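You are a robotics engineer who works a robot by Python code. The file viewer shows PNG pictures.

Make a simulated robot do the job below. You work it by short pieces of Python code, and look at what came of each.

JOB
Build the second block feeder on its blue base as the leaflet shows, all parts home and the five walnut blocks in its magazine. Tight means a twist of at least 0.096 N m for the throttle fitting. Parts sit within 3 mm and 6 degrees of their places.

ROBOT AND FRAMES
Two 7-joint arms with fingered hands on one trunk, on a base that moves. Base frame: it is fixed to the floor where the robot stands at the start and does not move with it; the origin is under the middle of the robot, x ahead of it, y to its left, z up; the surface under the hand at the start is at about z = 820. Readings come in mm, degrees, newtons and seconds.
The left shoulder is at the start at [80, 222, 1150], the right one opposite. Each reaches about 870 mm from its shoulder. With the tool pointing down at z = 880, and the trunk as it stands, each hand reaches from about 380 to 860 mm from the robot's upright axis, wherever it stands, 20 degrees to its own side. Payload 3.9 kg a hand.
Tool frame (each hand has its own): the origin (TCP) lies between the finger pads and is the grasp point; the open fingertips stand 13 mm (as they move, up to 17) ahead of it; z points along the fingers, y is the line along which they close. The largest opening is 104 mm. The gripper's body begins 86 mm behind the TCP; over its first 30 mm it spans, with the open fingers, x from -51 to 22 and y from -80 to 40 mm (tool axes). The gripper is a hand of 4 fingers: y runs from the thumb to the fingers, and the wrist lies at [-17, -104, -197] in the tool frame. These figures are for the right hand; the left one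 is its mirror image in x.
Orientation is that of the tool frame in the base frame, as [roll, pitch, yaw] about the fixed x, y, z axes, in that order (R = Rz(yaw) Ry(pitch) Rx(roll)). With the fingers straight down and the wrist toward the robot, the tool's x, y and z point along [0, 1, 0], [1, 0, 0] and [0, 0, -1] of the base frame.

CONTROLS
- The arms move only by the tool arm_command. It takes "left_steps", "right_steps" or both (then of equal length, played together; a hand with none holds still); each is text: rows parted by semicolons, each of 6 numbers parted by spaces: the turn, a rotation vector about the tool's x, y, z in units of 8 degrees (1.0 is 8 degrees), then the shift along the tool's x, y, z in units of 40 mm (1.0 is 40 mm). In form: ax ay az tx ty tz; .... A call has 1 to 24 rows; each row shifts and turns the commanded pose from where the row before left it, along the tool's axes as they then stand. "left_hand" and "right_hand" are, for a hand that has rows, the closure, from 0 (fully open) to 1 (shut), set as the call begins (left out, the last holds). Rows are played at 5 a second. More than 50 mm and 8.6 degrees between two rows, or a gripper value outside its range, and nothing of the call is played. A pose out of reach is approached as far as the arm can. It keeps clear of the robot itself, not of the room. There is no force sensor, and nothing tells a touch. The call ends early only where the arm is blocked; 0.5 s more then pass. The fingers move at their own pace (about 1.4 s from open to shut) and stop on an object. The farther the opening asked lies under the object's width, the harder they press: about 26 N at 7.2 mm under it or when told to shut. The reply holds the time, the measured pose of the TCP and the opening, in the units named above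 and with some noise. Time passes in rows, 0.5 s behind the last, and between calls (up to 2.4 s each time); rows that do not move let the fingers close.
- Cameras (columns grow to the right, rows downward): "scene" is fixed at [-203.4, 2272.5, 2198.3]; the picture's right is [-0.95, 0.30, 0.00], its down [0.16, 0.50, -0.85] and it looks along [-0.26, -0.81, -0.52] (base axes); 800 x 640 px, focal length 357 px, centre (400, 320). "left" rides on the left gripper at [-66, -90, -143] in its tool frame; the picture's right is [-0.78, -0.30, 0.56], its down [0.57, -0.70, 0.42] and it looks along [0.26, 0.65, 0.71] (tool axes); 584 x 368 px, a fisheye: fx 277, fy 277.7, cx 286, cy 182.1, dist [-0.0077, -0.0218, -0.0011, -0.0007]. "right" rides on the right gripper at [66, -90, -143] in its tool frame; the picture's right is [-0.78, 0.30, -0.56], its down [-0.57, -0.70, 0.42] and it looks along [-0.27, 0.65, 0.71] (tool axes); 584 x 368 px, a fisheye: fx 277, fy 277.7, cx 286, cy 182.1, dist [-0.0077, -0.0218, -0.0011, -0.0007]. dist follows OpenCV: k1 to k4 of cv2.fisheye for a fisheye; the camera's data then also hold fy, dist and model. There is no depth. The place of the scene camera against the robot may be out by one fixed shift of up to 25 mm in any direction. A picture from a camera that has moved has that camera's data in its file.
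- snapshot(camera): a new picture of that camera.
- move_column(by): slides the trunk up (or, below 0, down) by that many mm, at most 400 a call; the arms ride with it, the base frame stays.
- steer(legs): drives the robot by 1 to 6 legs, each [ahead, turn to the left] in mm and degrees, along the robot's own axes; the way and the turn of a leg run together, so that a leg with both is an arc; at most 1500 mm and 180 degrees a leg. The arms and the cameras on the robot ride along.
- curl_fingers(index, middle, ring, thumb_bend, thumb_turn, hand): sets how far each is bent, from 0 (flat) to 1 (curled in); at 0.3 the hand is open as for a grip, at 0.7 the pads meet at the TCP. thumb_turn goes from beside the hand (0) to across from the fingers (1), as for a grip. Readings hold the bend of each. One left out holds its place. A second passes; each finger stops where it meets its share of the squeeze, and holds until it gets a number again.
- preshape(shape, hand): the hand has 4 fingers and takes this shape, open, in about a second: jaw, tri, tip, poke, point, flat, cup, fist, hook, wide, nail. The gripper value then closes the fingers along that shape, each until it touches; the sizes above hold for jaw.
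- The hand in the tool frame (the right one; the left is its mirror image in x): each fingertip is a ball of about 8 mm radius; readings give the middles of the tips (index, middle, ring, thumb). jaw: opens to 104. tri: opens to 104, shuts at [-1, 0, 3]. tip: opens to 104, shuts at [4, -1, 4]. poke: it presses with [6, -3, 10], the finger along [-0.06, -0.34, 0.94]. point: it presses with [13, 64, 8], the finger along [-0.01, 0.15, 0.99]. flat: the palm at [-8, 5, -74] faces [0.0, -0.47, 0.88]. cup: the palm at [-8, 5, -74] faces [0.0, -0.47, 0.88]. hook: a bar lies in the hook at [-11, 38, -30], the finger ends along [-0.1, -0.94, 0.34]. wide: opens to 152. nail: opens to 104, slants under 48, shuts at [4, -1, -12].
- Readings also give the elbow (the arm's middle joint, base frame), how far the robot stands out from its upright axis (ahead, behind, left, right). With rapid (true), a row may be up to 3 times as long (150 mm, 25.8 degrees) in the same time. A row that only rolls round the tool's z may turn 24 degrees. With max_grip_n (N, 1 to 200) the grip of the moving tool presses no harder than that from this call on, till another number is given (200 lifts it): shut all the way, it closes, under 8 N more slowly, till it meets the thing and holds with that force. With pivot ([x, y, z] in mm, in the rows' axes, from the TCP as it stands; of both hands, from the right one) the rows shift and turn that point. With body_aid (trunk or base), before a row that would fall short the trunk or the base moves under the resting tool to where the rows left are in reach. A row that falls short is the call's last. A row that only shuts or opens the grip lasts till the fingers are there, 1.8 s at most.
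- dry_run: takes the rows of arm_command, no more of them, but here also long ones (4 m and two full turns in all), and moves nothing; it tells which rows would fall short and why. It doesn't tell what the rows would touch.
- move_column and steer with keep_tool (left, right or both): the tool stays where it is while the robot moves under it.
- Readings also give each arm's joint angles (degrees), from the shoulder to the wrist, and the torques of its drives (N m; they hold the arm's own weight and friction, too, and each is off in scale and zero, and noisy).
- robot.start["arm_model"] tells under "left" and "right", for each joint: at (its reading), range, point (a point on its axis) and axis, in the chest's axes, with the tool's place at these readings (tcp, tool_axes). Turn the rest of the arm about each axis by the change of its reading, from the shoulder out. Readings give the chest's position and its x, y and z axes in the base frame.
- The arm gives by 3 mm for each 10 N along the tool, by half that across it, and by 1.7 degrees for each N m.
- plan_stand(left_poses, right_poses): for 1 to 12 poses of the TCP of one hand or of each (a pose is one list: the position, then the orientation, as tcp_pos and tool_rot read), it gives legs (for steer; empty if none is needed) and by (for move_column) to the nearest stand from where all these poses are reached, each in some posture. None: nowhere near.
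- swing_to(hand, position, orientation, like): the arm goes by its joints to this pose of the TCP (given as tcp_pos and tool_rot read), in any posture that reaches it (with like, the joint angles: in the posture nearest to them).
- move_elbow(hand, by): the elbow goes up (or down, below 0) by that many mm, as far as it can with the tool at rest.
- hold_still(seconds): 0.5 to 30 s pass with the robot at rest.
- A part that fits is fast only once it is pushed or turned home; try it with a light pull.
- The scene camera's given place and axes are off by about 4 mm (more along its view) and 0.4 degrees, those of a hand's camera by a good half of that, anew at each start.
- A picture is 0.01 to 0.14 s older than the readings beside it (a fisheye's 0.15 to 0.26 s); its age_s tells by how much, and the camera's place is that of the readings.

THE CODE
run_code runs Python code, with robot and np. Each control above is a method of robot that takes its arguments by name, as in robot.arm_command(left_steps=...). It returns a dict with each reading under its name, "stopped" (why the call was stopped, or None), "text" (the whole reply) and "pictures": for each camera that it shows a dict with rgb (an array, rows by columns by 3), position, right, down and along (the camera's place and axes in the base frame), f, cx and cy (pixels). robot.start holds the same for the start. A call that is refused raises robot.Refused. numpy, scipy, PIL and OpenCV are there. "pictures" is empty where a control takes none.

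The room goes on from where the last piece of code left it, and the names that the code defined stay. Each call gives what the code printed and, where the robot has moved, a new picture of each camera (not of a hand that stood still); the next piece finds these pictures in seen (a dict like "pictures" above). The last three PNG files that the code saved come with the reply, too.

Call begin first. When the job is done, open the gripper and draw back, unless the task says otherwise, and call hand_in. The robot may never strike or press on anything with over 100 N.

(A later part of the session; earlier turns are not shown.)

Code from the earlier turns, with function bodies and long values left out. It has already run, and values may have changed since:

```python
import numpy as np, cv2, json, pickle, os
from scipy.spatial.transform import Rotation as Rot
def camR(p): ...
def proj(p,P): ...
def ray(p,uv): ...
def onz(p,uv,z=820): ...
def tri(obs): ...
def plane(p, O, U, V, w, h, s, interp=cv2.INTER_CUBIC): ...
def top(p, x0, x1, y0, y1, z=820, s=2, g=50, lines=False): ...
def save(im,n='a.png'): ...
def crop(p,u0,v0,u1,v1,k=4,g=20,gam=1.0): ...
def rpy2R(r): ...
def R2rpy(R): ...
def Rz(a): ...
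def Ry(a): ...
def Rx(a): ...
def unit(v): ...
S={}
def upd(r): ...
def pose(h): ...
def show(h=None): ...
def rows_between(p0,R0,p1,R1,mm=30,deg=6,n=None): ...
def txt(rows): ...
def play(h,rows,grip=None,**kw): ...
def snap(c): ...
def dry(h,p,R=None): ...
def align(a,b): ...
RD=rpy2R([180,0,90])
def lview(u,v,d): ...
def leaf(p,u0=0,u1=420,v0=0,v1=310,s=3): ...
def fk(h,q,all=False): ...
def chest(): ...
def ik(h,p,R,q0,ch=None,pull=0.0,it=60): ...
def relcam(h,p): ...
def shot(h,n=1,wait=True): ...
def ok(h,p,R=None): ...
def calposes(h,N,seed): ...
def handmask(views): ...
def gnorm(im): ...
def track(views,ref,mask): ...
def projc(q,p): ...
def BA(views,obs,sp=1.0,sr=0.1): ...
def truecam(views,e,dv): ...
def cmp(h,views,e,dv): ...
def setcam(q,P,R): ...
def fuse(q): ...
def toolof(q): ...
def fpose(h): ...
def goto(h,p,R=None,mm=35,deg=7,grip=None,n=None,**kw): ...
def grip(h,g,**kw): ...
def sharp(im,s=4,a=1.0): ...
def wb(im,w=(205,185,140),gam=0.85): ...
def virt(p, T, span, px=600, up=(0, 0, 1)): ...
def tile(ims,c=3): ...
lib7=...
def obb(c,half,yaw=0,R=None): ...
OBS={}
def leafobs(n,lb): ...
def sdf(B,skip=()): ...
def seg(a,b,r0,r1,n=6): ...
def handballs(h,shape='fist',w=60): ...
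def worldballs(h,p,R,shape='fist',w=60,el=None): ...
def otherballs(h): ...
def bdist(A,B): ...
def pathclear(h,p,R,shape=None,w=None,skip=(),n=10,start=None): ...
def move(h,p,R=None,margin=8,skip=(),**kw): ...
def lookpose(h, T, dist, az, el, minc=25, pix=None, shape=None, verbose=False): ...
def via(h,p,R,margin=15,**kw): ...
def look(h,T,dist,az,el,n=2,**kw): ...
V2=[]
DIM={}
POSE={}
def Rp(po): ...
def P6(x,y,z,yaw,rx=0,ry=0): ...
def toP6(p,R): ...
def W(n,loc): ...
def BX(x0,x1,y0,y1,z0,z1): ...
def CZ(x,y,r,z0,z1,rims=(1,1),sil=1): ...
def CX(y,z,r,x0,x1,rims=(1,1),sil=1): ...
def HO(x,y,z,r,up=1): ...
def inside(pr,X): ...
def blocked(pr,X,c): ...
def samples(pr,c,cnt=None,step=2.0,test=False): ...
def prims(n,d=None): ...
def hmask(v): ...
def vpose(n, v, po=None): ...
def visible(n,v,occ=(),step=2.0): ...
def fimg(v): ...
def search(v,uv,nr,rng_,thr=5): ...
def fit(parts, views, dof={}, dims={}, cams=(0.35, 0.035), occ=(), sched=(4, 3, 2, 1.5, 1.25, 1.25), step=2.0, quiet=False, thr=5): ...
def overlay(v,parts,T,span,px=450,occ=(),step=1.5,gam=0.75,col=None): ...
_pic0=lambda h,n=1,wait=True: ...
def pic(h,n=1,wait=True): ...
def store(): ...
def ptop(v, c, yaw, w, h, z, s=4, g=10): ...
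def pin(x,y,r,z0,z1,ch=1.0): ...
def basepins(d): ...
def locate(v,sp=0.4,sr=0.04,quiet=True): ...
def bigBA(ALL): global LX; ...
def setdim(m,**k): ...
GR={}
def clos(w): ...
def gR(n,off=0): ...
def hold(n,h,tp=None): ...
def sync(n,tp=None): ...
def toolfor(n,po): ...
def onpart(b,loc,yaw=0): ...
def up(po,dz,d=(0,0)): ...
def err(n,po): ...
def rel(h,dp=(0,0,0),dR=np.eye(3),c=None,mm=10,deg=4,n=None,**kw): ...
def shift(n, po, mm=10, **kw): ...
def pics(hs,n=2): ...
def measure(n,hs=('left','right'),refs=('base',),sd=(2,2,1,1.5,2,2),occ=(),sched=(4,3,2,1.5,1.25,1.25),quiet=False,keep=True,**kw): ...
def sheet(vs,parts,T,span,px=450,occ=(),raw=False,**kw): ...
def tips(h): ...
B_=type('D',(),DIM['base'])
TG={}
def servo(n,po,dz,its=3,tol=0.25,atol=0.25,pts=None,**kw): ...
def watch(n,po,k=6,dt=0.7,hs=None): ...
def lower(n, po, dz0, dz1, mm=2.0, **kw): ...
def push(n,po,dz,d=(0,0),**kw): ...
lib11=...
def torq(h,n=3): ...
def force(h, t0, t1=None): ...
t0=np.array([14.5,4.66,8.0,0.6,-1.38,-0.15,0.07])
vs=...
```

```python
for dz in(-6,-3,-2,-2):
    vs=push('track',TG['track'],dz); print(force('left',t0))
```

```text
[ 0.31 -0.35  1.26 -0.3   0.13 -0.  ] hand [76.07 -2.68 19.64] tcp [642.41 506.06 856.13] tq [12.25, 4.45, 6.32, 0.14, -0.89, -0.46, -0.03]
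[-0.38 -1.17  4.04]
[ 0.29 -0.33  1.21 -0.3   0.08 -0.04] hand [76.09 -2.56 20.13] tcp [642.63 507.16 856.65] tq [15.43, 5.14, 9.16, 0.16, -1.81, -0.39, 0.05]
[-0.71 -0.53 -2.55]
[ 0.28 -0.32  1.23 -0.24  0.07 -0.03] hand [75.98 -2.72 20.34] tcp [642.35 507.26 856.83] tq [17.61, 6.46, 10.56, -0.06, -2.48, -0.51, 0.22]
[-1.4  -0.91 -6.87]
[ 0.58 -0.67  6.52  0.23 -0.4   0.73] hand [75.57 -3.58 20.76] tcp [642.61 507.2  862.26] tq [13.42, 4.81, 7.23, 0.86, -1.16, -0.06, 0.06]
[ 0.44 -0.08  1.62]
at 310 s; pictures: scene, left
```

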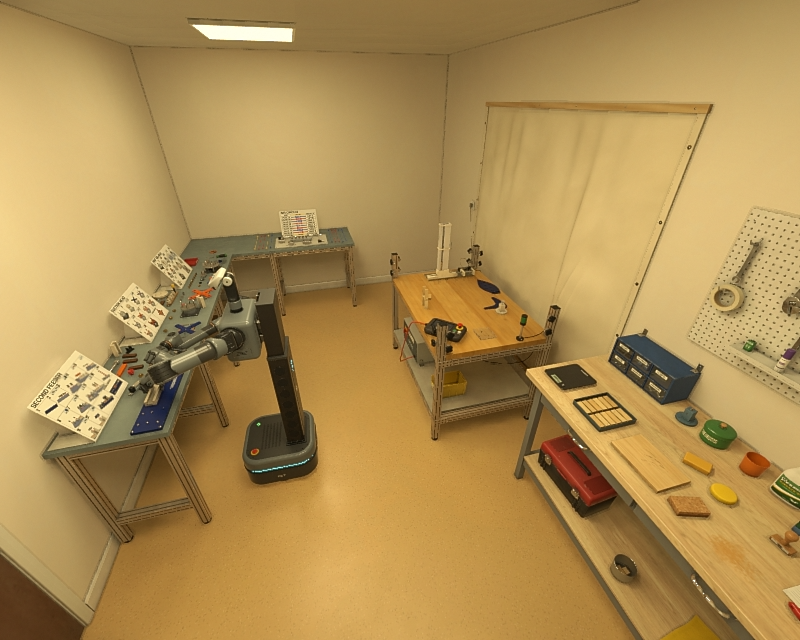

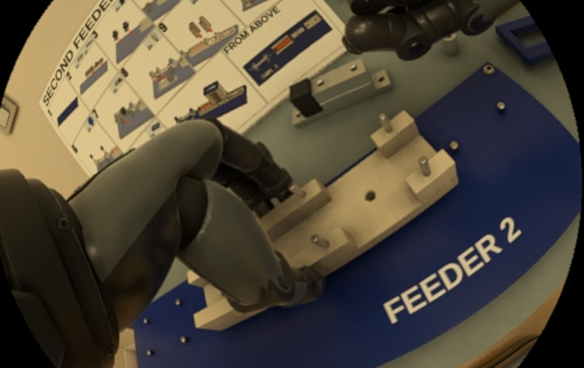

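```python
TG['track']=onpart('base',[(B_.t1+B_.t2)/2-DIM['track']['h2']/2+.3,B_.ya-.15,0])
vs=measure('track',quiet=True); print(err('track',TG['track'])); t0=np.array(S['left_joint torques'])
lower('track',TG['track'],6,1)
vs=measure('track',quiet=True,sd=(1,1,3,1,2,2)); print(err('track',TG['track']),force('left',t0))
for dz in(3,3,3):
    vs=push('track',TG['track'],dz); print(force('left',t0))
```

```text
[ 0.33 -0.55  6.5  -0.26 -0.12  0.5 ]
[-0.25 -0.34  1.19 -0.17  0.1   0.18] [-0.18 -0.2  -1.27]
[-0.   -0.33  1.32 -0.21  0.12  0.16] hand [75.97 -3.07 19.61] tcp [642.91 506.19 856.59] tq [11.75, 4.94, 5.47, -0.19, -0.6, -0.43, -0.07]
[-1.47 -0.95  4.54]
[ 0.08 -0.36  1.24 -0.25  0.08  0.15] hand [76.13 -3.06 19.39] tcp [643.19 504.69 855.93] tq [10.03, 3.16, 4.72, 0.37, -0.56, 0.11, 0.05]
[-2.64  2.12  8.93]
[ 0.02 -0.35  1.19 -0.25  0.12  0.16] hand [76.16 -3.25 19.05] tcp [642.4  504.8  855.45] tq [8.66, 3.07, 3.18, -0.18, -0.1, 0.19, -0.04]
[-3.83  2.22 13.29]
at 317 s; pictures: scene, left
```

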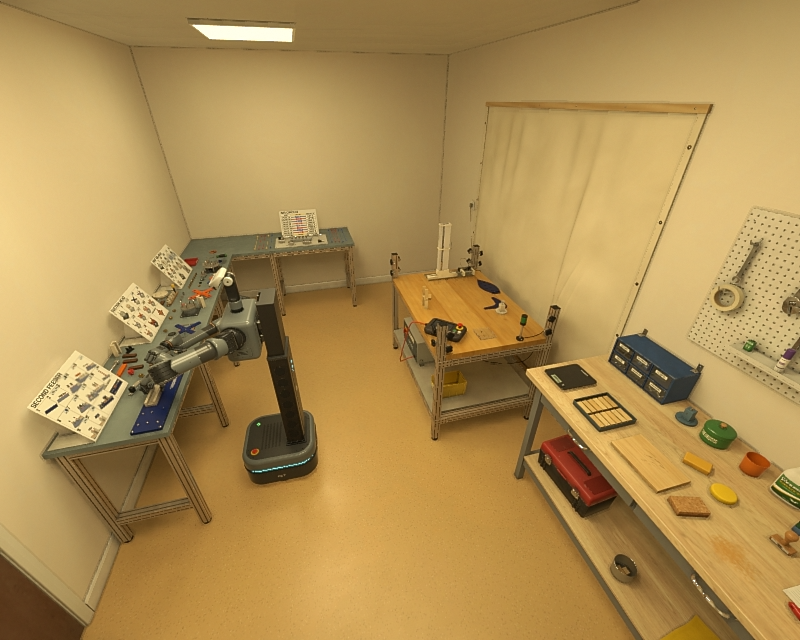

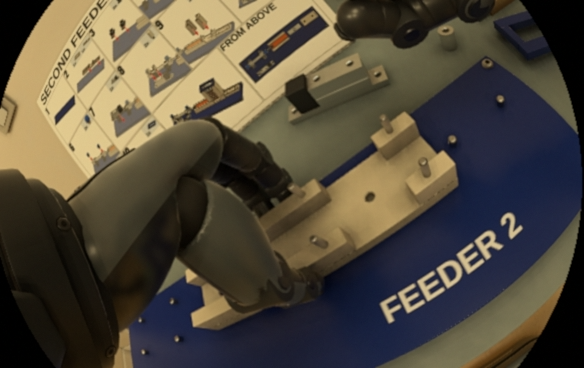

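```python
for dz in(-8,-3):
    vs=push('track',TG['track'],dz); print(force('left',t0))
rel('left',[0,0,-4],mm=2)
grip('left',clos(68)); del GR['track']; rel('left',[0,0,70],mm=12)
vs=measure('track',sd=(1,1,1,1,1,1)); print(err('track',TG['track']))
del OBS['trackheld']; OBS['track']=obb(W('track',[80,0,21]),[104,26,21],POSE['track'][3]); store()
```

```text
[-0.   -0.36  1.34 -0.3   0.11  0.14] hand [76.04 -2.94 19.79] tcp [642.57 505.43 856.  ] tq [12.77, 4.1, 6.57, 0.53, -0.91, -0.19, -0.01]
[-0.63  0.38  2.25]
[-0.02 -0.37  1.26 -0.26  0.1   0.15] hand [75.79 -2.98 20.25] tcp [641.68 506.24 855.66] tq [14.97, 5.91, 8.25, -0.36, -1.52, -0.81, 0.0]
[-1.21 -1.98 -3.23]
track [643.51 582.54 836.79 -92.35   0.02   0.1 ] leaf [115, 59]
[-0.04 -0.47  1.41 -0.11  0.1   0.15]
at 325 s; pictures: scene, left
```

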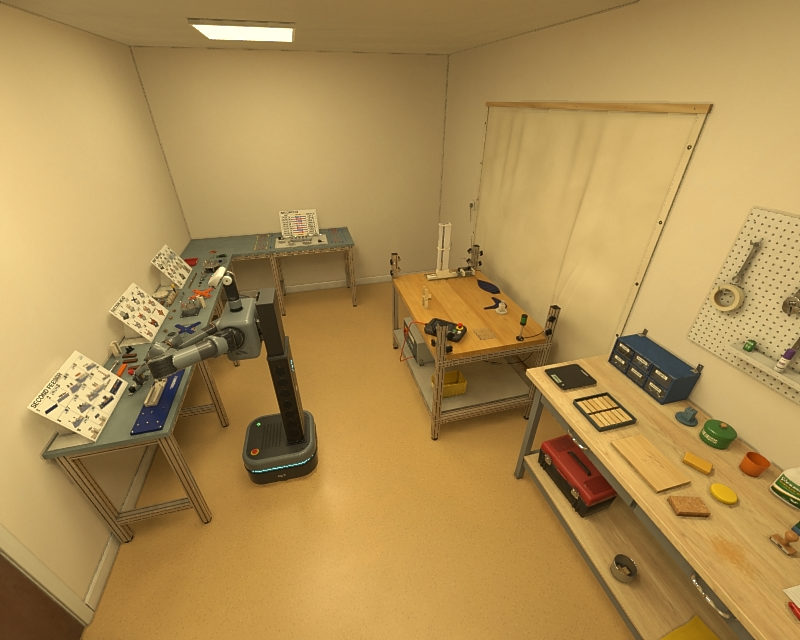

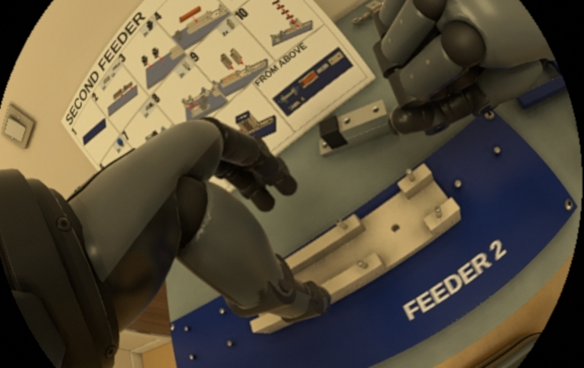

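```python
def text_z(views):
    best=[]
    for z in np.arange(-1.5,2.6,0.25):
        A=[plane(v,W('base',[58,-28,z]),Rp(POSE['base'])[:,0],-Rp(POSE['base'])[:,1],104,26,3).astype(float)[...,0] for v in views]
        A=[(a-cv2.GaussianBlur(a,(0,0),10)).ravel() for a in A]; C=np.corrcoef(A); best.append((C[np.triu_indices(len(A),1)].mean(),z))
    return max(best)
print('text height over model top',text_z([V2[3],V2[4],vs[1],vs[0]]))
move('left',[640,520,935],RD,skip=('track',))
ims=[]
for w in(68,40,20):
    grip('left',clos(w)); v=pics(['right'])[0]; p,R=fpose('left')
    im=wb(plane(v,p+R@[0,-90,-110],R[:,1],R[:,2],180,140,2.5),gam=.55).copy()
    for b in handballs('left','tri',w):
        if -12<b[0]<0.1: cv2.circle(im,(int((b[1]+90)*2.5),int((b[2]+110)*2.5)),int(b[3]*2.5),(0,255,0),1)
    ims.append(im)
    im2=wb(plane(v,p+R@[0,-90,-110],R[:,1],R[:,2],180,140,2.5),gam=.55).copy(); im2[::50,:]=im2[::50,:]//2+[120,0,120]; im2[:,25::50]=im2[:,25::50]//2+[120,0,120]; ims.append(im2)
print(R.T@(v['position']-p)); save(tile(ims[0::2]+ims[1::2]))
```

```text
text height over model top (np.float64(0.9343152580384491), np.float64(1.0))
[-241.24 -102.17    8.83]
at 330 s; pictures: scene, left, a.png
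```

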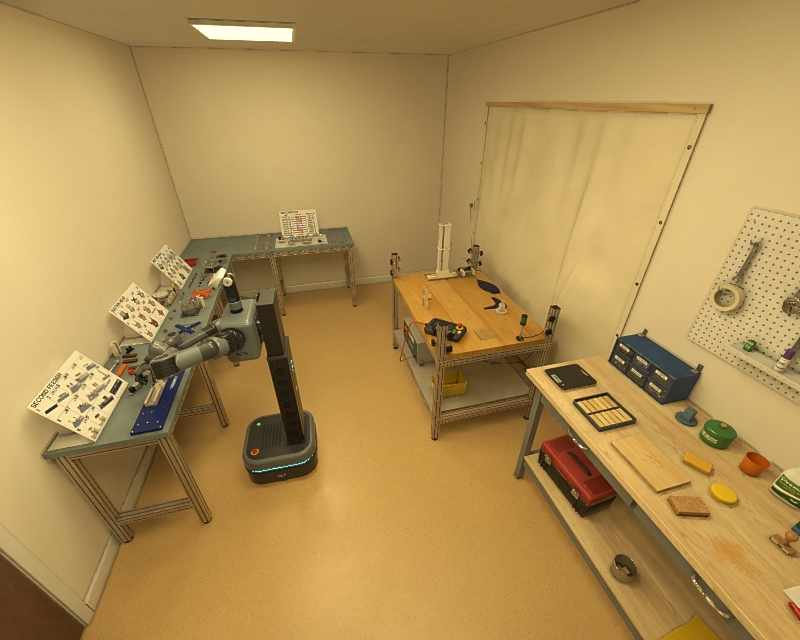

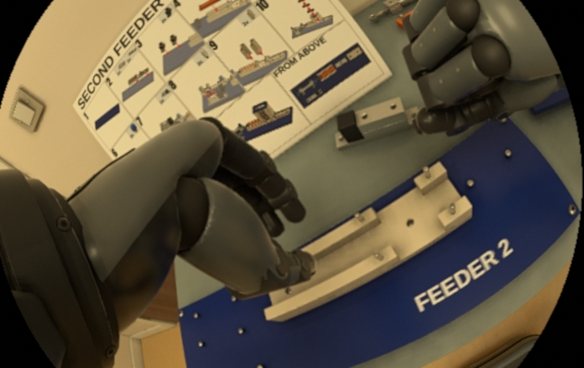

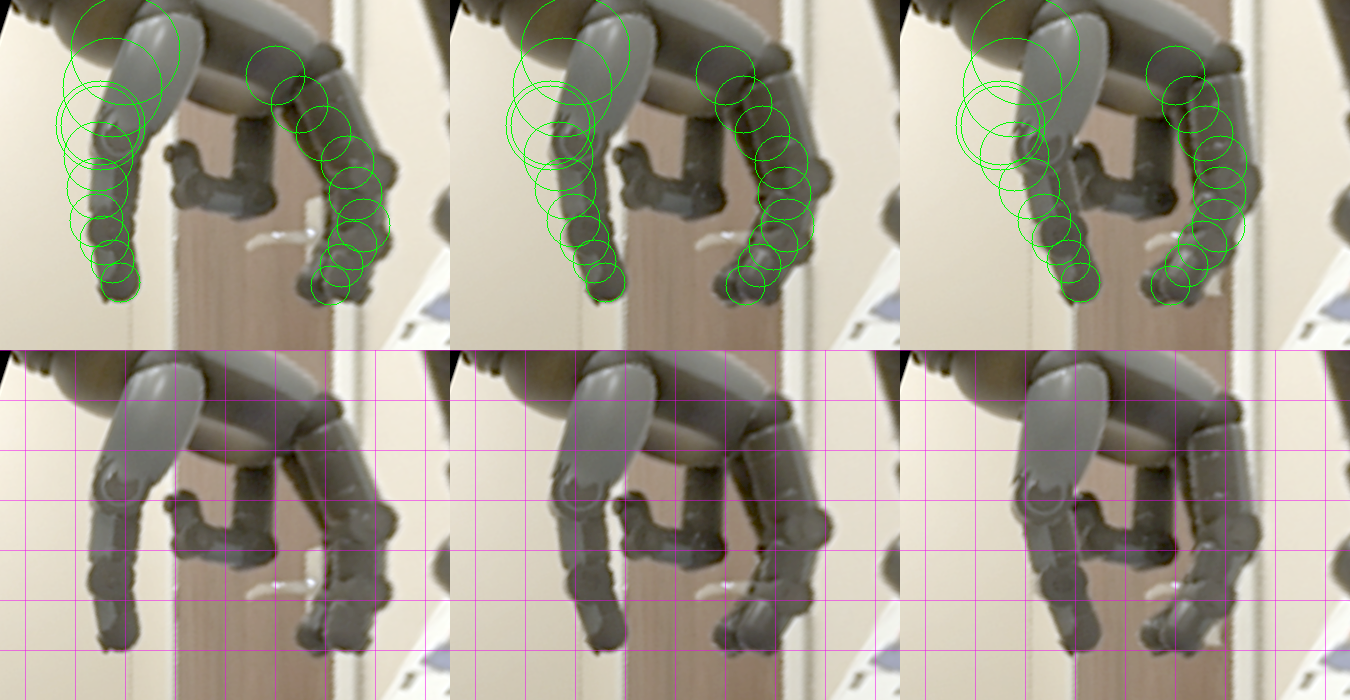

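```python
lib7=lib7.replace("seg([x,35,-45],[x,-5,-48],11,9,4),seg([x,35,-45],[x,20,-80],11,12,3)","seg([x,22,-33],[x,-4,-36],10,9,4),seg([x,22,-33],[x,20,-80],10,12,4)")
lib7=lib7.replace("seg([0,-a,3],[0,-a*.8-18,-22],8,11,4),seg([0,-a*.8-18,-22],[5,-50,-60],11,16,4)","seg([0,-a,3],[0,-a*.85-10,-18],8,9.5,4),seg([0,-a*.85-10,-18],[2,-a*.4-26,-55],9.5,12,5)")
lib7=lib7.replace("seg([10,-40,-90],[5,-50,-60],22,18,3)","seg([12,-25,-95],[8,-38,-65],20,15,3)")
lib7=lib7.replace("seg([x,a,4],[x,a*0.75+24,-20],8,11,4),seg([x,a*0.75+24,-20],[x,a*.45+30,-45],11,11,3),seg([x,a*.45+30,-45],[x,20,-80],11,12,4)","seg([x,a,3.5],[x,a*0.65+19,-14],8,10,4),seg([x,a*0.65+19,-14],[x,a*.5+29,-39],10,11.5,4),seg([x,a*.5+29,-39],[x,30,-80],11,12,4)")
lib7=lib7.replace("if n in skip: continue","if n.split('#')[0] in skip: continue")
_O=dict(OBS); open('lib7.py','w').write(lib7); exec(lib7); OBS.update(_O)
lib12 = r'''
def unobs(n):
    for k in [k for k in OBS if k.split('#')[0]==n]: del OBS[k]
def partobs(*ns):
    for n in ns:
        unobs(n); R=Rp(POSE[n])
        for i,s in enumerate(prims(n)):
            if s[0]=='box': a,b=s[1],s[2]
            elif s[0]=='cyl': a=s[2]-s[3];b=s[2]+s[3];a[s[1]]=s[4];b[s[1]]=s[5]
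            else: continue
            OBS['%s#%d'%(n,i)]=(W(n,(a+b)/2),R,(b-a)/2)
def gapat(h,p,R,shape,w,skip=('table',)):
    d,n=sdf(worldballs(h,np.asarray(p,float),R,shape,w),skip); return round(float(d),1),n
'''
open('lib12.py','w').write(lib12); exec(lib12)
for k in('clutter','rack','base','valve','track'): del OBS[k]
partobs('base','track','valve','tray','frame','weight','block1','rack','fit1','fit2','sil1','sil2')
OBS['far']=obb([880,150,840],[105,165,20],-2.3); OBS['cup']=obb([832,268,838],[17,17,18]); OBS['nut']=obb([768,310,827],[14,14,7]); OBS['bush']=obb([720,302,830],[9,9,10])
OBS['cross']=obb([615,-145,835],[90,92,18])
grip('left',clos(60)); move('left',[620,660,1000],RD)
print(via('right',np.array([640,130,1000.]),Rz(20)@RD) is not None); show()
G=W('tray',[33,0,13.8]); print(gapat('right',G,gR('tray'),'tri',54,('table','tray')),dry('right',G+[0,0,60],gR('tray')))
```

```text
True
left [621.7, 660.7, 1000.9] [-180.0, -0.2, 90.0] w 61.4 q [89.9, 105.8, -93.0, 143.2, 61.0, -58.2, 72.8] elb [267.0, 920.9, 1248.8]
right [640.2, 126.6, 999.5] [179.9, 0.0, 109.8] w 0.0 q [120.2, 94.2, -129.6, 103.7, -65.1, 35.4, 173.0] elb [238.2, -43.1, 1285.4]
base [101.0, 441.0, -4.4] chest [102.7, 439.2, 1147.8] t 335.0
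(11.7, 'weight#1') right hand would fall short: row 1, 2, 3, 4, 5 (row 1: joint 3, 7 at its end (1 is at the shoulder); short by 12.0 mm and 4.0 degrees; another posture of the arm reaches the last pose; with body_aid the robot looks for a place from which the rows are in reach)
right fingertips at the last pose, as now bent (base frame): [[601.0, 84.0, 950.0], [594.0, 66.0, 950.0], [586.0, 48.0, 955.0], [624.0, 91.0, 912.0]]
at 335 s; pictures: scene, right, left
```

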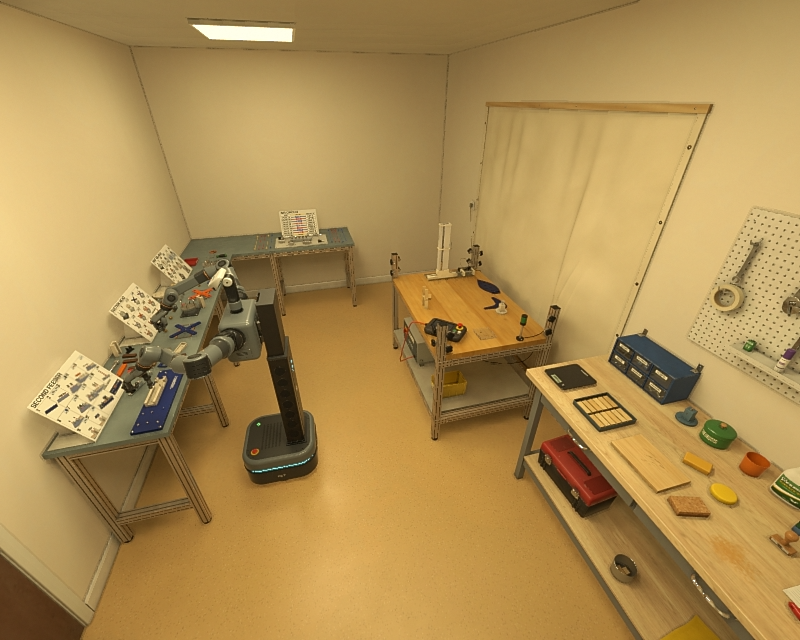

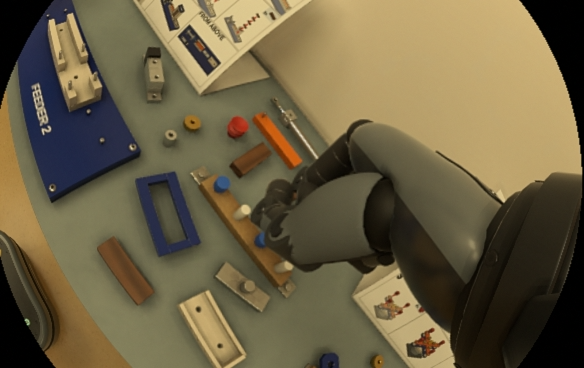

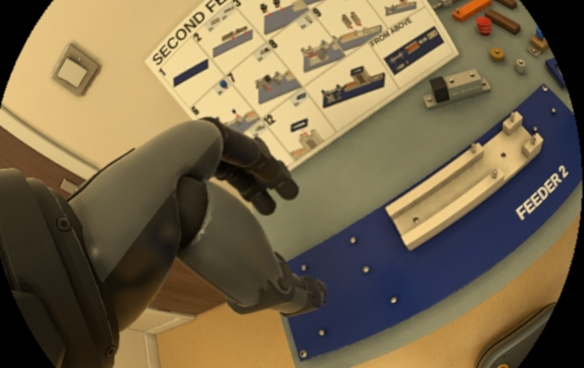

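```python
upd(robot.move_column(by=120)); show()
lib13 = r'''
def normal(h,p=None,R=None):
    p0,R0=pose(h); p=p0 if p is None else np.asarray(p,float); R=R0 if R is None else R
    q,e,m,el=ik(h,p,R,[55,65,-35,110,55,-75,50],pull=0.3); assert e<1 and q[5]<0,(q,e)
    assert min(p[2],p0[2])>=1060
    upd(robot.swing_to(hand=h,position=list(map(float,p)),orientation=list(map(float,R2rpy(R))),like=list(map(float,q))))
'''
open('lib13.py','w').write(lib13); exec(lib13)
normal('right',[620,90,1110],RD); show('right')
upd(robot.preshape(shape='tri',hand='right')); grip('right',clos(54),max_grip_n=12)
G=W('tray',[33,0,13.8]); move('right',G+[0,0,60],gR('tray'))
vs=measure('tray',['right'],refs=('frame','weight','block1'),sd=(3,3,0,2,0,0)); show('right')
sheet(vs,['tray','frame','weight','block1'],W('tray',[10,0,5]),240,500)
```

```text
left [621.2, 660.7, 1120.5] [-179.9, -0.2, 90.0] w 61.4 q [91.8, 105.8, -95.2, 143.2, 60.7, -58.0, 72.9] elb [269.3, 920.3, 1371.6]
right [641.5, 127.9, 1117.4] [-180.0, 0.1, 109.9] w 0.0 q [120.9, 93.9, -130.6, 103.7, -64.8, 35.0, 172.7] elb [241.9, -45.0, 1407.8]
base [101.0, 441.0, -4.4] chest [103.4, 439.2, 1268.5] t 337.0
right [620.6, 89.6, 1109.3] [-179.7, 0.0, 90.1] w 0.0 q [21.9, 92.0, -19.6, 128.3, 67.4, -61.7, 46.1] elb [200.8, -73.0, 1281.3]
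base [101.0, 441.0, -4.4] chest [103.0, 438.7, 1266.8] t 340.6
tray [ 611.8   104.72  819.61 -104.88    0.      0.  ] leaf [0]
right [602.7, 72.5, 893.4] [180.0, -0.2, 75.2] w 53.6 q [7.4, 71.0, -36.9, 117.8, 23.5, -55.4, 67.5] elb [187.0, -57.3, 1159.1]
base [101.0, 441.0, -4.4] chest [103.0, 438.6, 1266.5] t 346.5
at 346 s; pictures: scene, right, left, a.png
```

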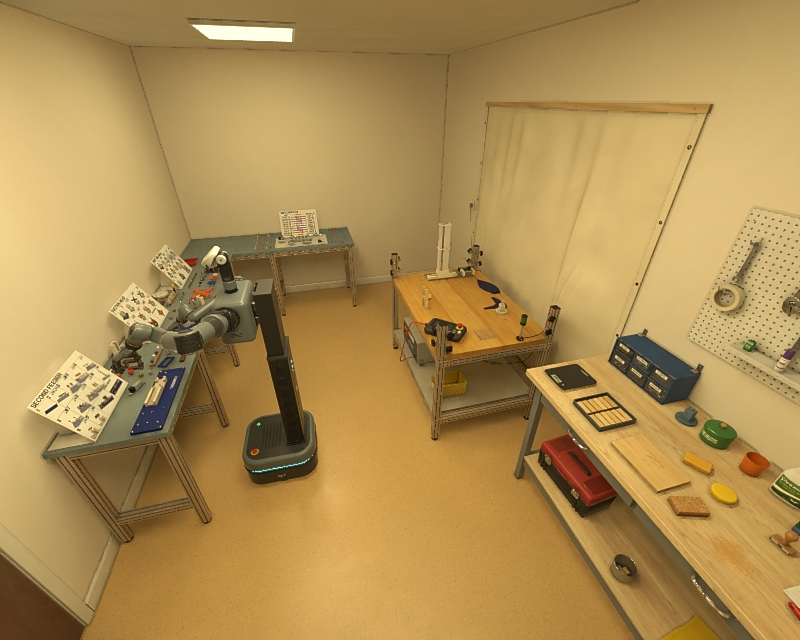

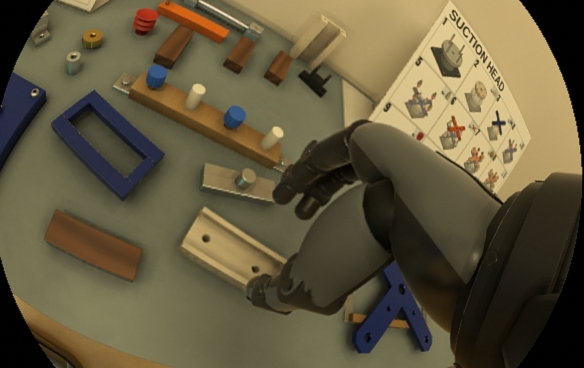

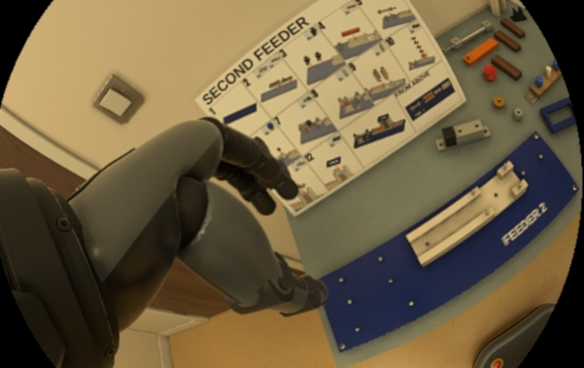

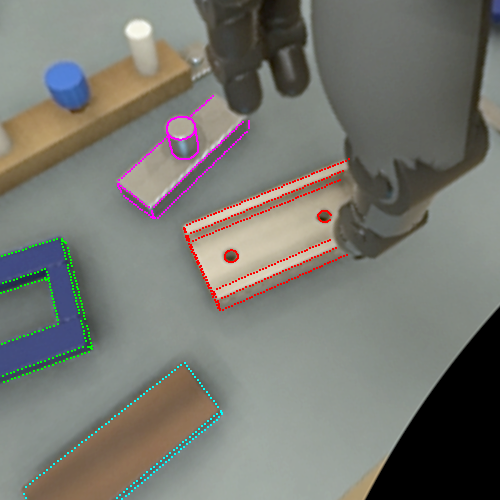

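```python
lib14 = r'''
def exact(h,p,R,tol=0.6,its=2):
    for i in range(its):
        q,Rq=fpose(h)
        if np.linalg.norm(q-p)<tol and np.degrees(Rot.from_matrix(Rq.T@R).magnitude())<0.4: break
        goto(h,p,R,mm=8)
def pick(n,h,G,R,N=12,lift=15,refs=(),sd=(2,2,1,2,2,2)):
    goto(h,G-R[:,2]*15,R,mm=15); exact(h,G-R[:,2]*15,R); goto(h,G,R,mm=6); d=fpose(h)[0]-G
    grip(h,1.0,max_grip_n=N); upd(robot.hold_still(seconds=0.7)); print('at',d); tips(h)
    hold(n,h); unobs(n); rel(h,[0,0,lift],mm=5)
    return measure(n,[h],refs=refs,sd=sd)
def carry(n,po,margin=5,mm=20,skip=()):
    h=GR[n][0]; p,R=toolfor(n,po); r=move(h,p,R,margin=margin,mm=mm,skip=skip); sync(n); return r
def observe(h,T,opts,minc=20,**kw):
    for d,az,el in opts:
        b=lookpose(h,T,d,az,el,minc=minc,**kw)
        if b is not None and via(h,*b,margin=min(15,minc)) is not None: print('observer at',d,az,el,S[h+'_joint angles']); return True
    print('no observer pose'); return False
'''
open('lib14.py','w').write(lib14); exec(lib14)
vs=pick('tray','right',W('tray',[33,0,14.0]),gR('tray'),refs=('frame','weight','block1'))
TG['tray']=onpart('base',[(B_.r1+B_.r2)/2-DIM['tray']['h2']/2+.2,B_.ya-.2,0.6])
rel('right',[0,0,50],mm=15); sync('tray')
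carry('tray',up(TG['tray'],48)); carry('tray',up(TG['tray'],13,(0,-1.5)),mm=8)
upd(robot.preshape(shape='fist',hand='left'))
observe('left',W('base',[170,25,8]),[(220,130,25),(220,140,30),(230,120,35),(240,150,35)])
vs=measure('tray',refs=('base','track')); print(err('tray',TG['tray']))
sheet(vs,['tray','base','track'],W('tray',[15,0,0]),150,600)
```

```text
at [-1.6  -0.27  0.41]
right w 34.6 [[9.0, 24.6, 4.1], [-11.2, 25.6, 4.2], [-30.1, -7.3, -59.2], [0.5, -27.0, 3.0]] [0.57, 0.57, 0.98, 0.56, 1.0]
tray [ 610.19  104.69  834.53 -106.91    0.64   -2.39] leaf [0] in hand [33.85 -0.96 13.86]
observer at 220 130 25 [57.1, 61.3, -98.9, 98.6, -67.6, -28.0, 120.0]
tray [634.06 384.68 849.8  -91.04  -0.25   1.11] leaf [42, 28] in hand [33.87 -1.75 13.97]
[ 0.12 -1.21 13.8  -0.4   1.11  1.46]
at 364 s; pictures: scene, right, left, a.png
```

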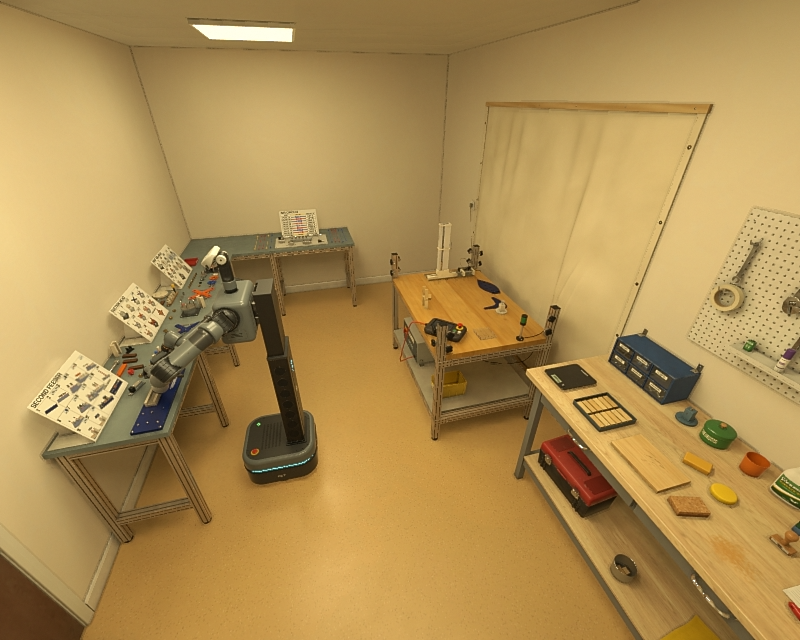

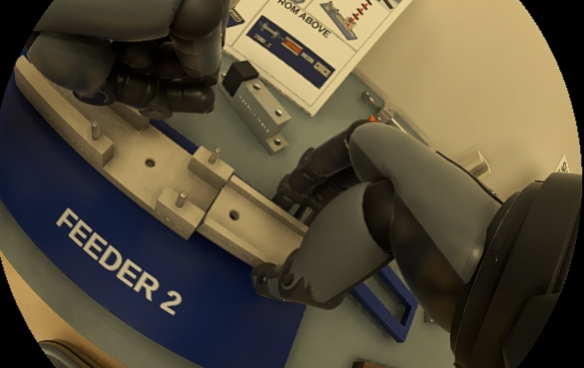

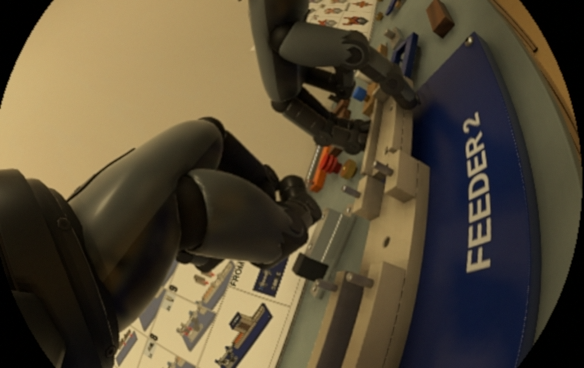

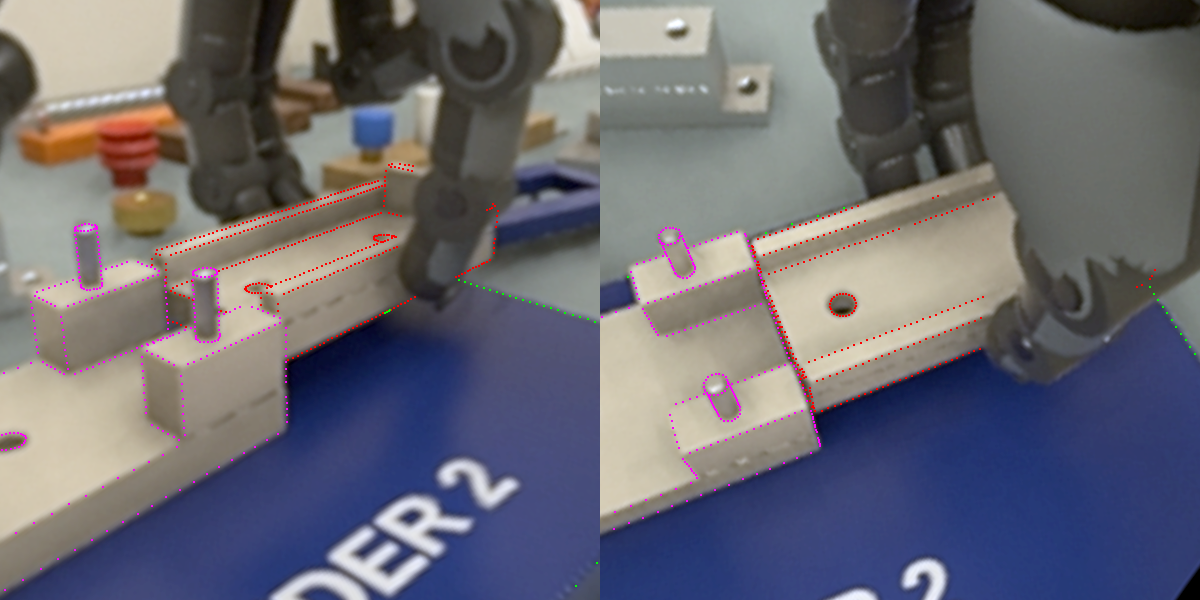

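```python
kw=dict(refs=('base','track'))
t=up(TG['tray'],0,(0,-.3))
vs=servo('tray',t,10,its=3,tol=.5,atol=.6,pts=[[0,0,0],[50,0,0]],**kw)
```

```text
tray err [-0.42 -0.3  10.79 -0.11  0.16  0.08] hand [33.8  -1.73 13.89]
at 365 s; pictures: scene
```

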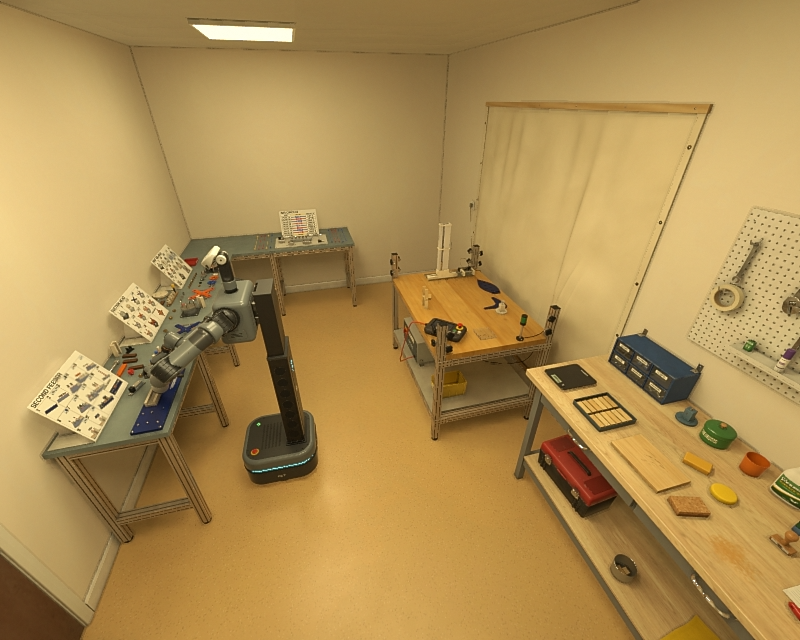

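```python
lib15 = r'''
def push(n,po,dz,d=(0,0),t0=None,**kw):
    h=GR[n][0]; rel(h,Rp(po)@[d[0],d[1],0]+[0,0,-dz],mm=1.5)
    vs=measure(n,quiet=True,sd=(1,1,3,1.5,2,2),**kw); F=force(h,T0[h]); print('%5.1f'%dz,err(n,po),'hand',GR[n][1],'F',F); vs[0]['F']=F; return vs
T0={}
def zero(h): T0[h]=torq(h,2)
'''
open('lib15.py','w').write(lib15); exec(lib15)
zero('right'); vs=measure('tray',quiet=True,**kw); print(err('tray',TG['tray']))
lower('tray',up(TG['tray'],0,(0,-.15)),9,4.5)
vs=push('tray',TG['tray'],0,**kw)
if err('tray',TG['tray'])[2]<5.8:
    vs=push('tray',TG['tray'],4,**kw); vs=push('tray',TG['tray'],3,**kw)
```

```text
[ 0.35 -1.42 11.85 -0.59  1.36  1.66]
  0.0 [-0.04  0.07  5.39  0.41  1.32 -0.08] hand [34.07 -2.65 12.32] F [-0.57 -0.92  0.59]
  4.0 [ 0.28 -0.1   0.82  0.29  0.8  -0.28] hand [33.76 -2.57 12.55] F [-0.5  -0.6   0.81]
  3.0 [ 0.27 -0.08  0.45  0.16  0.82 -0.05] hand [33.67 -2.48 12.87] F [-1.02 -1.05  5.76]
at 371 s; pictures: scene, right
```

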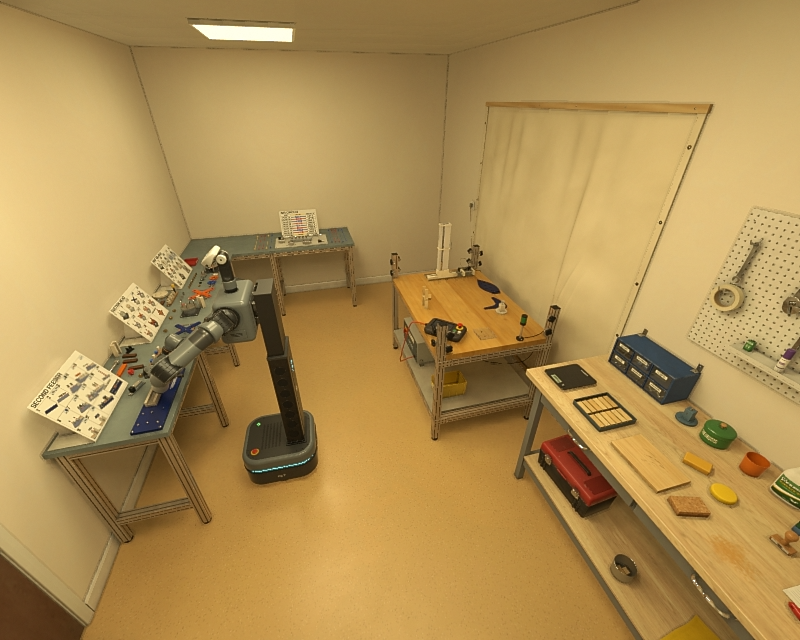

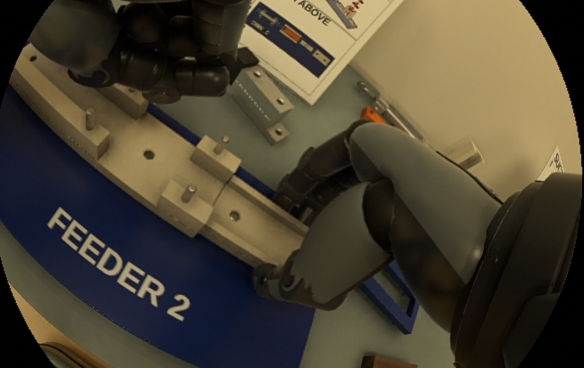

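```python
grip('right',None,max_grip_n=22)
rel('right',dR=Rot.from_rotvec(Rp(TG['tray'])[:,1]*np.radians(-1)).as_matrix(),c=W('tray',[60,0,0]))
for dz in(3,3,-7,-3): vs=push('tray',TG['tray'],dz,**kw)
sheet(vs,['tray','base','track'],W('tray',[15,0,0]),150,600)
```

```text
3.0 [-0.16 -0.17  0.15 -0.23  0.22 -0.25] hand [34.02 -2.45 12.56] F [-1.96 -2.03 10.94]
  3.0 [-0.63 -0.17  0.12 -0.14  0.07 -0.43] hand [34.29 -2.58 12.72] F [-3.   -3.1  16.56]
 -7.0 [-0.35 -0.11  0.03 -0.16  0.06 -0.37] hand [34.16 -2.56 12.84] F [-1.44 -1.63  5.99]
 -3.0 [ 0.33 -0.11  0.12 -0.06  0.21 -0.26] hand [33.68 -2.38 12.82] F [-1.18 -0.56  0.93]
at 377 s; pictures: scene, right, a.png
```

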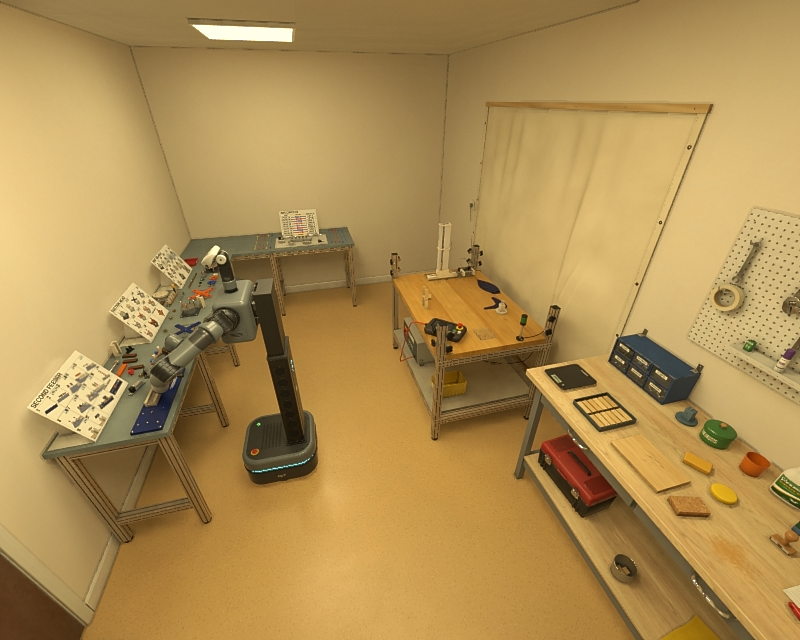

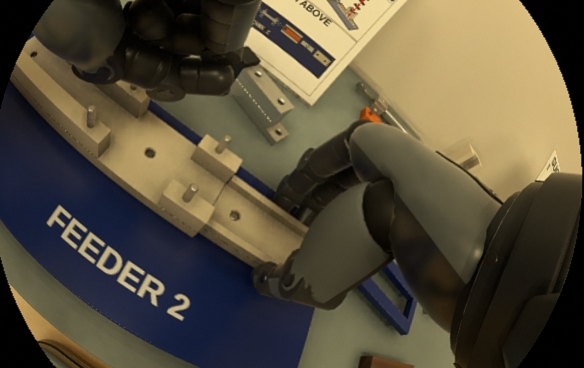

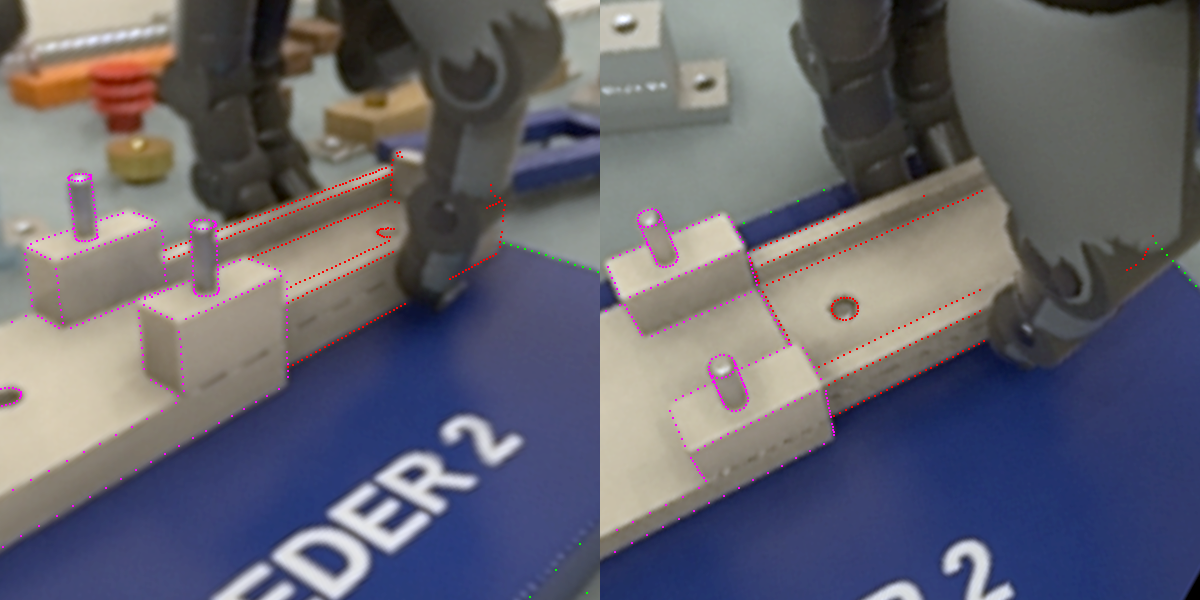

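```python
vs=push('tray',TG['tray'],-2.5,**kw)
rel('right',[0,0,-2.5],mm=2)
def release(n,w,lift=60):
    h=GR[n][0]; grip(h,clos(w)); upd(robot.hold_still(seconds=0.5)); del GR[n]; rel(h,[0,0,lift],mm=10)
release('tray',56)
vs=measure('tray',sd=(1,1,1,1,1,1),**kw); print(err('tray',TG['tray'])); partobs('tray'); store()
p,R=pose('left'); move('left',p+[-20,40,120],R); show()
```

```text
-2.5 [ 0.28 -0.17  2.19 -0.16 -0.93 -0.27] hand [33.81 -2.5  13.39] F [-1.05 -0.15 -0.59]
tray [635.28 385.27 835.82 -92.72   0.12  -0.32] leaf [43, 57]
[-0.52 -0.04 -0.19 -0.01 -0.32 -0.22]
left [649.4, 499.1, 1019.7] [147.9, -25.5, 38.1] w 0.0 q [65.4, 82.2, -97.6, 119.4, -57.3, -21.5, 113.4] elb [357.9, 896.4, 1290.4]
right [634.6, 351.1, 909.1] [179.5, 0.6, 87.0] w 55.5 q [31.9, 35.4, -58.9, 111.3, 10.1, -80.0, 69.3] elb [319.7, 65.6, 1068.3]
base [101.0, 441.0, -4.4] chest [103.1, 438.8, 1266.5] t 383.7
at 384 s; pictures: scene, right, left
```

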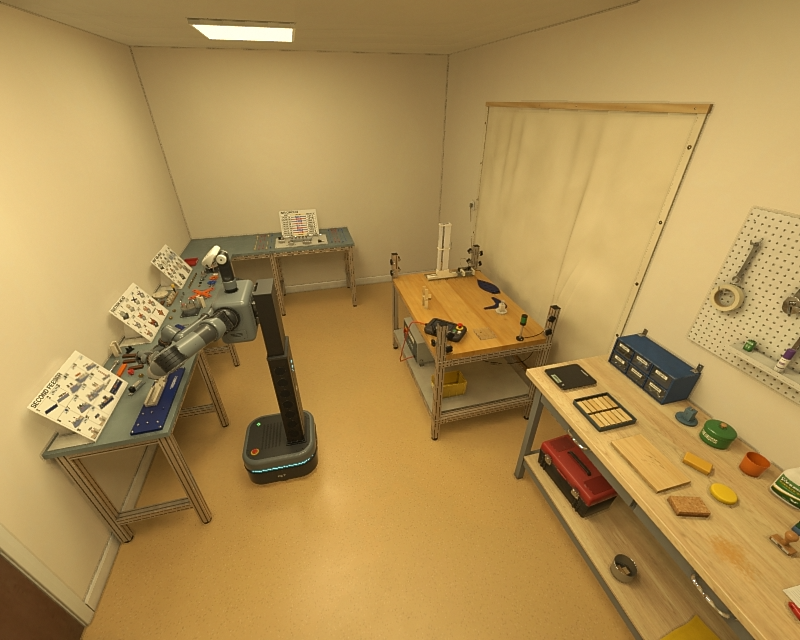

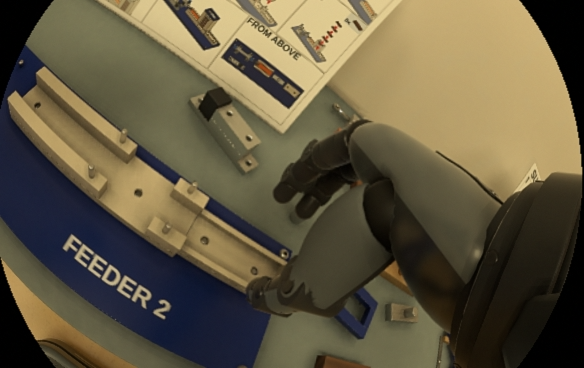

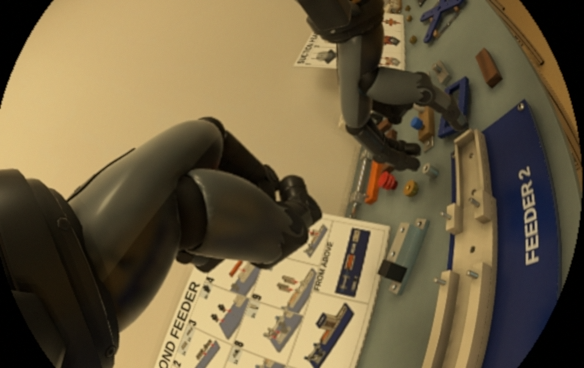

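```python
def regrip(n,h,G,R,N,w):
    grip(h,clos(w)); goto(h,G-R[:,2]*15,R,mm=15); exact(h,G-R[:,2]*15,R,0.4); goto(h,G,R,mm=6); zero(h)
    grip(h,1.0,max_grip_n=N); upd(robot.hold_still(seconds=0.7)); hold(n,h)
regrip('tray','right',W('tray',[25,0,14.5]),gR('tray'),200,54)
k2=dict(hs=['right'],refs=('base','track'))
for dz in(0,-2,2,6,6,4,-16,-2,-1.5): vs=push('tray',TG['tray'],dz,**k2)
```

```text
0.0 [-0.02 -0.57  0.23  0.06 -0.78 -0.05] hand [24.2  -1.26 14.67] F [ 0.73 -0.19 -0.22]
 -2.0 [ 0.42 -0.6   1.6  -0.05 -0.24  0.13] hand [23.7  -1.19 14.71] F [ 2.6  -0.46 -1.6 ]
  2.0 [ 0.55 -0.42  0.25  0.18 -0.26  0.22] hand [23.56 -1.07 15.  ] F [ 1.67 -1.22  1.38]
  6.0 [ 0.9   0.27 -0.82  0.63 -0.42  0.09] hand [23.37 -0.63 14.98] F [ 1.79 -2.47  8.79]
  6.0 [-0.05  0.19 -0.73  0.41 -1.18 -0.25] hand [23.94 -1.1  14.16] F [-0.   -4.38 17.97]
  4.0 [-0.39 -0.26 -0.06  0.23 -2.06 -0.99] hand [24.02 -1.69 13.28] F [-1.56 -5.69 25.59]
-16.0 [-0.04 -0.82  0.87 -0.16 -2.59 -0.99] hand [24.3  -1.61 13.97] F [ 3.57 -0.28 -1.15]
 -2.0 [-0.18 -0.62  0.57 -0.04 -1.91 -0.67] hand [24.35 -1.34 14.45] F [ 3.36 -0.33 -3.73]
 -1.5 [ 0.24 -0.59  0.53 -0.09 -1.64 -0.42] hand [23.98 -1.14 14.78] F [ 3.94 -0.12 -5.96]
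at 403 s; pictures: scene, right
```

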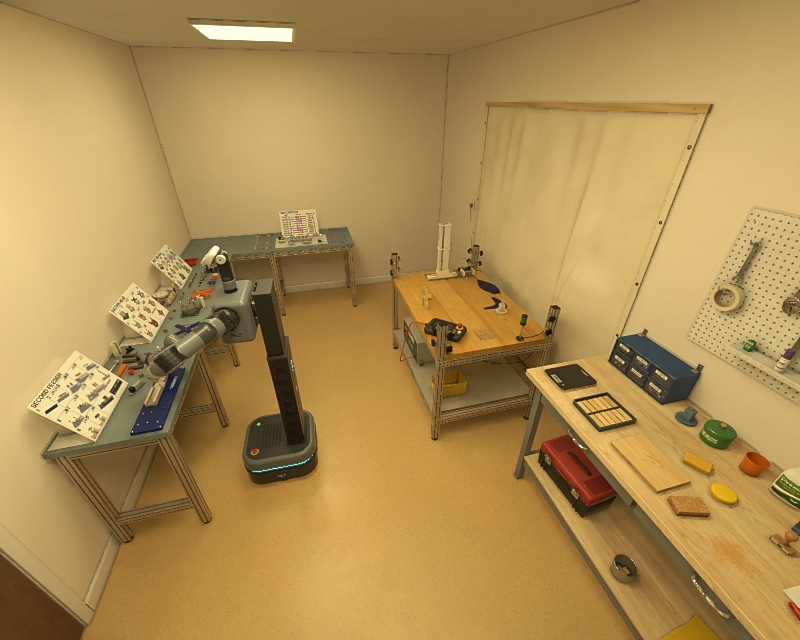

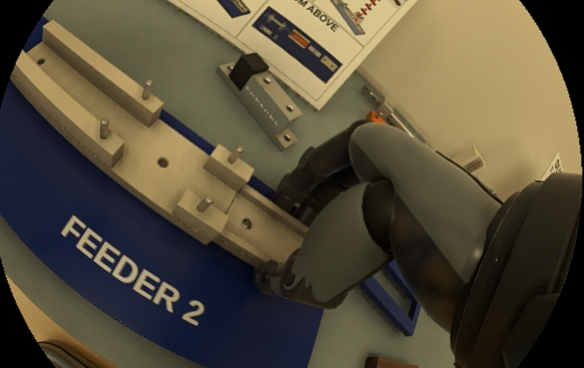

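```python
POSE['tray']=TG['tray'].copy(); hold('tray','right')
vs=push('tray',TG['tray'],1,(0,-.8),**kw)
vs=push('tray',TG['tray'],0,(0,-.8),**kw)
vs=push('tray',TG['tray'],0,(.6,-.5),**kw)
vs=push('tray',TG['tray'],0,(-1.2,0),**kw)
```

```text
1.0 [-0.1  -0.35  0.11  0.02 -0.29 -0.06] hand [24.28 -0.97 14.97] F [ 4.22 -0.1  -4.88]
  0.0 [-0.33 -0.41  0.22  0.03 -0.31 -0.11] hand [24.51 -0.86 14.94] F [ 5.94 -0.51 -4.81]
  0.0 [-0.4  -0.51  0.32 -0.03 -0.19  0.  ] hand [24.67 -0.83 14.85] F [ 6.94  0.92 -5.23]
  0.0 [-0.11 -0.46  0.24 -0.08 -0.35 -0.17] hand [24.11 -0.89 14.88] F [ 6.22 -0.43 -4.83]
at 407 s; pictures: scene
```

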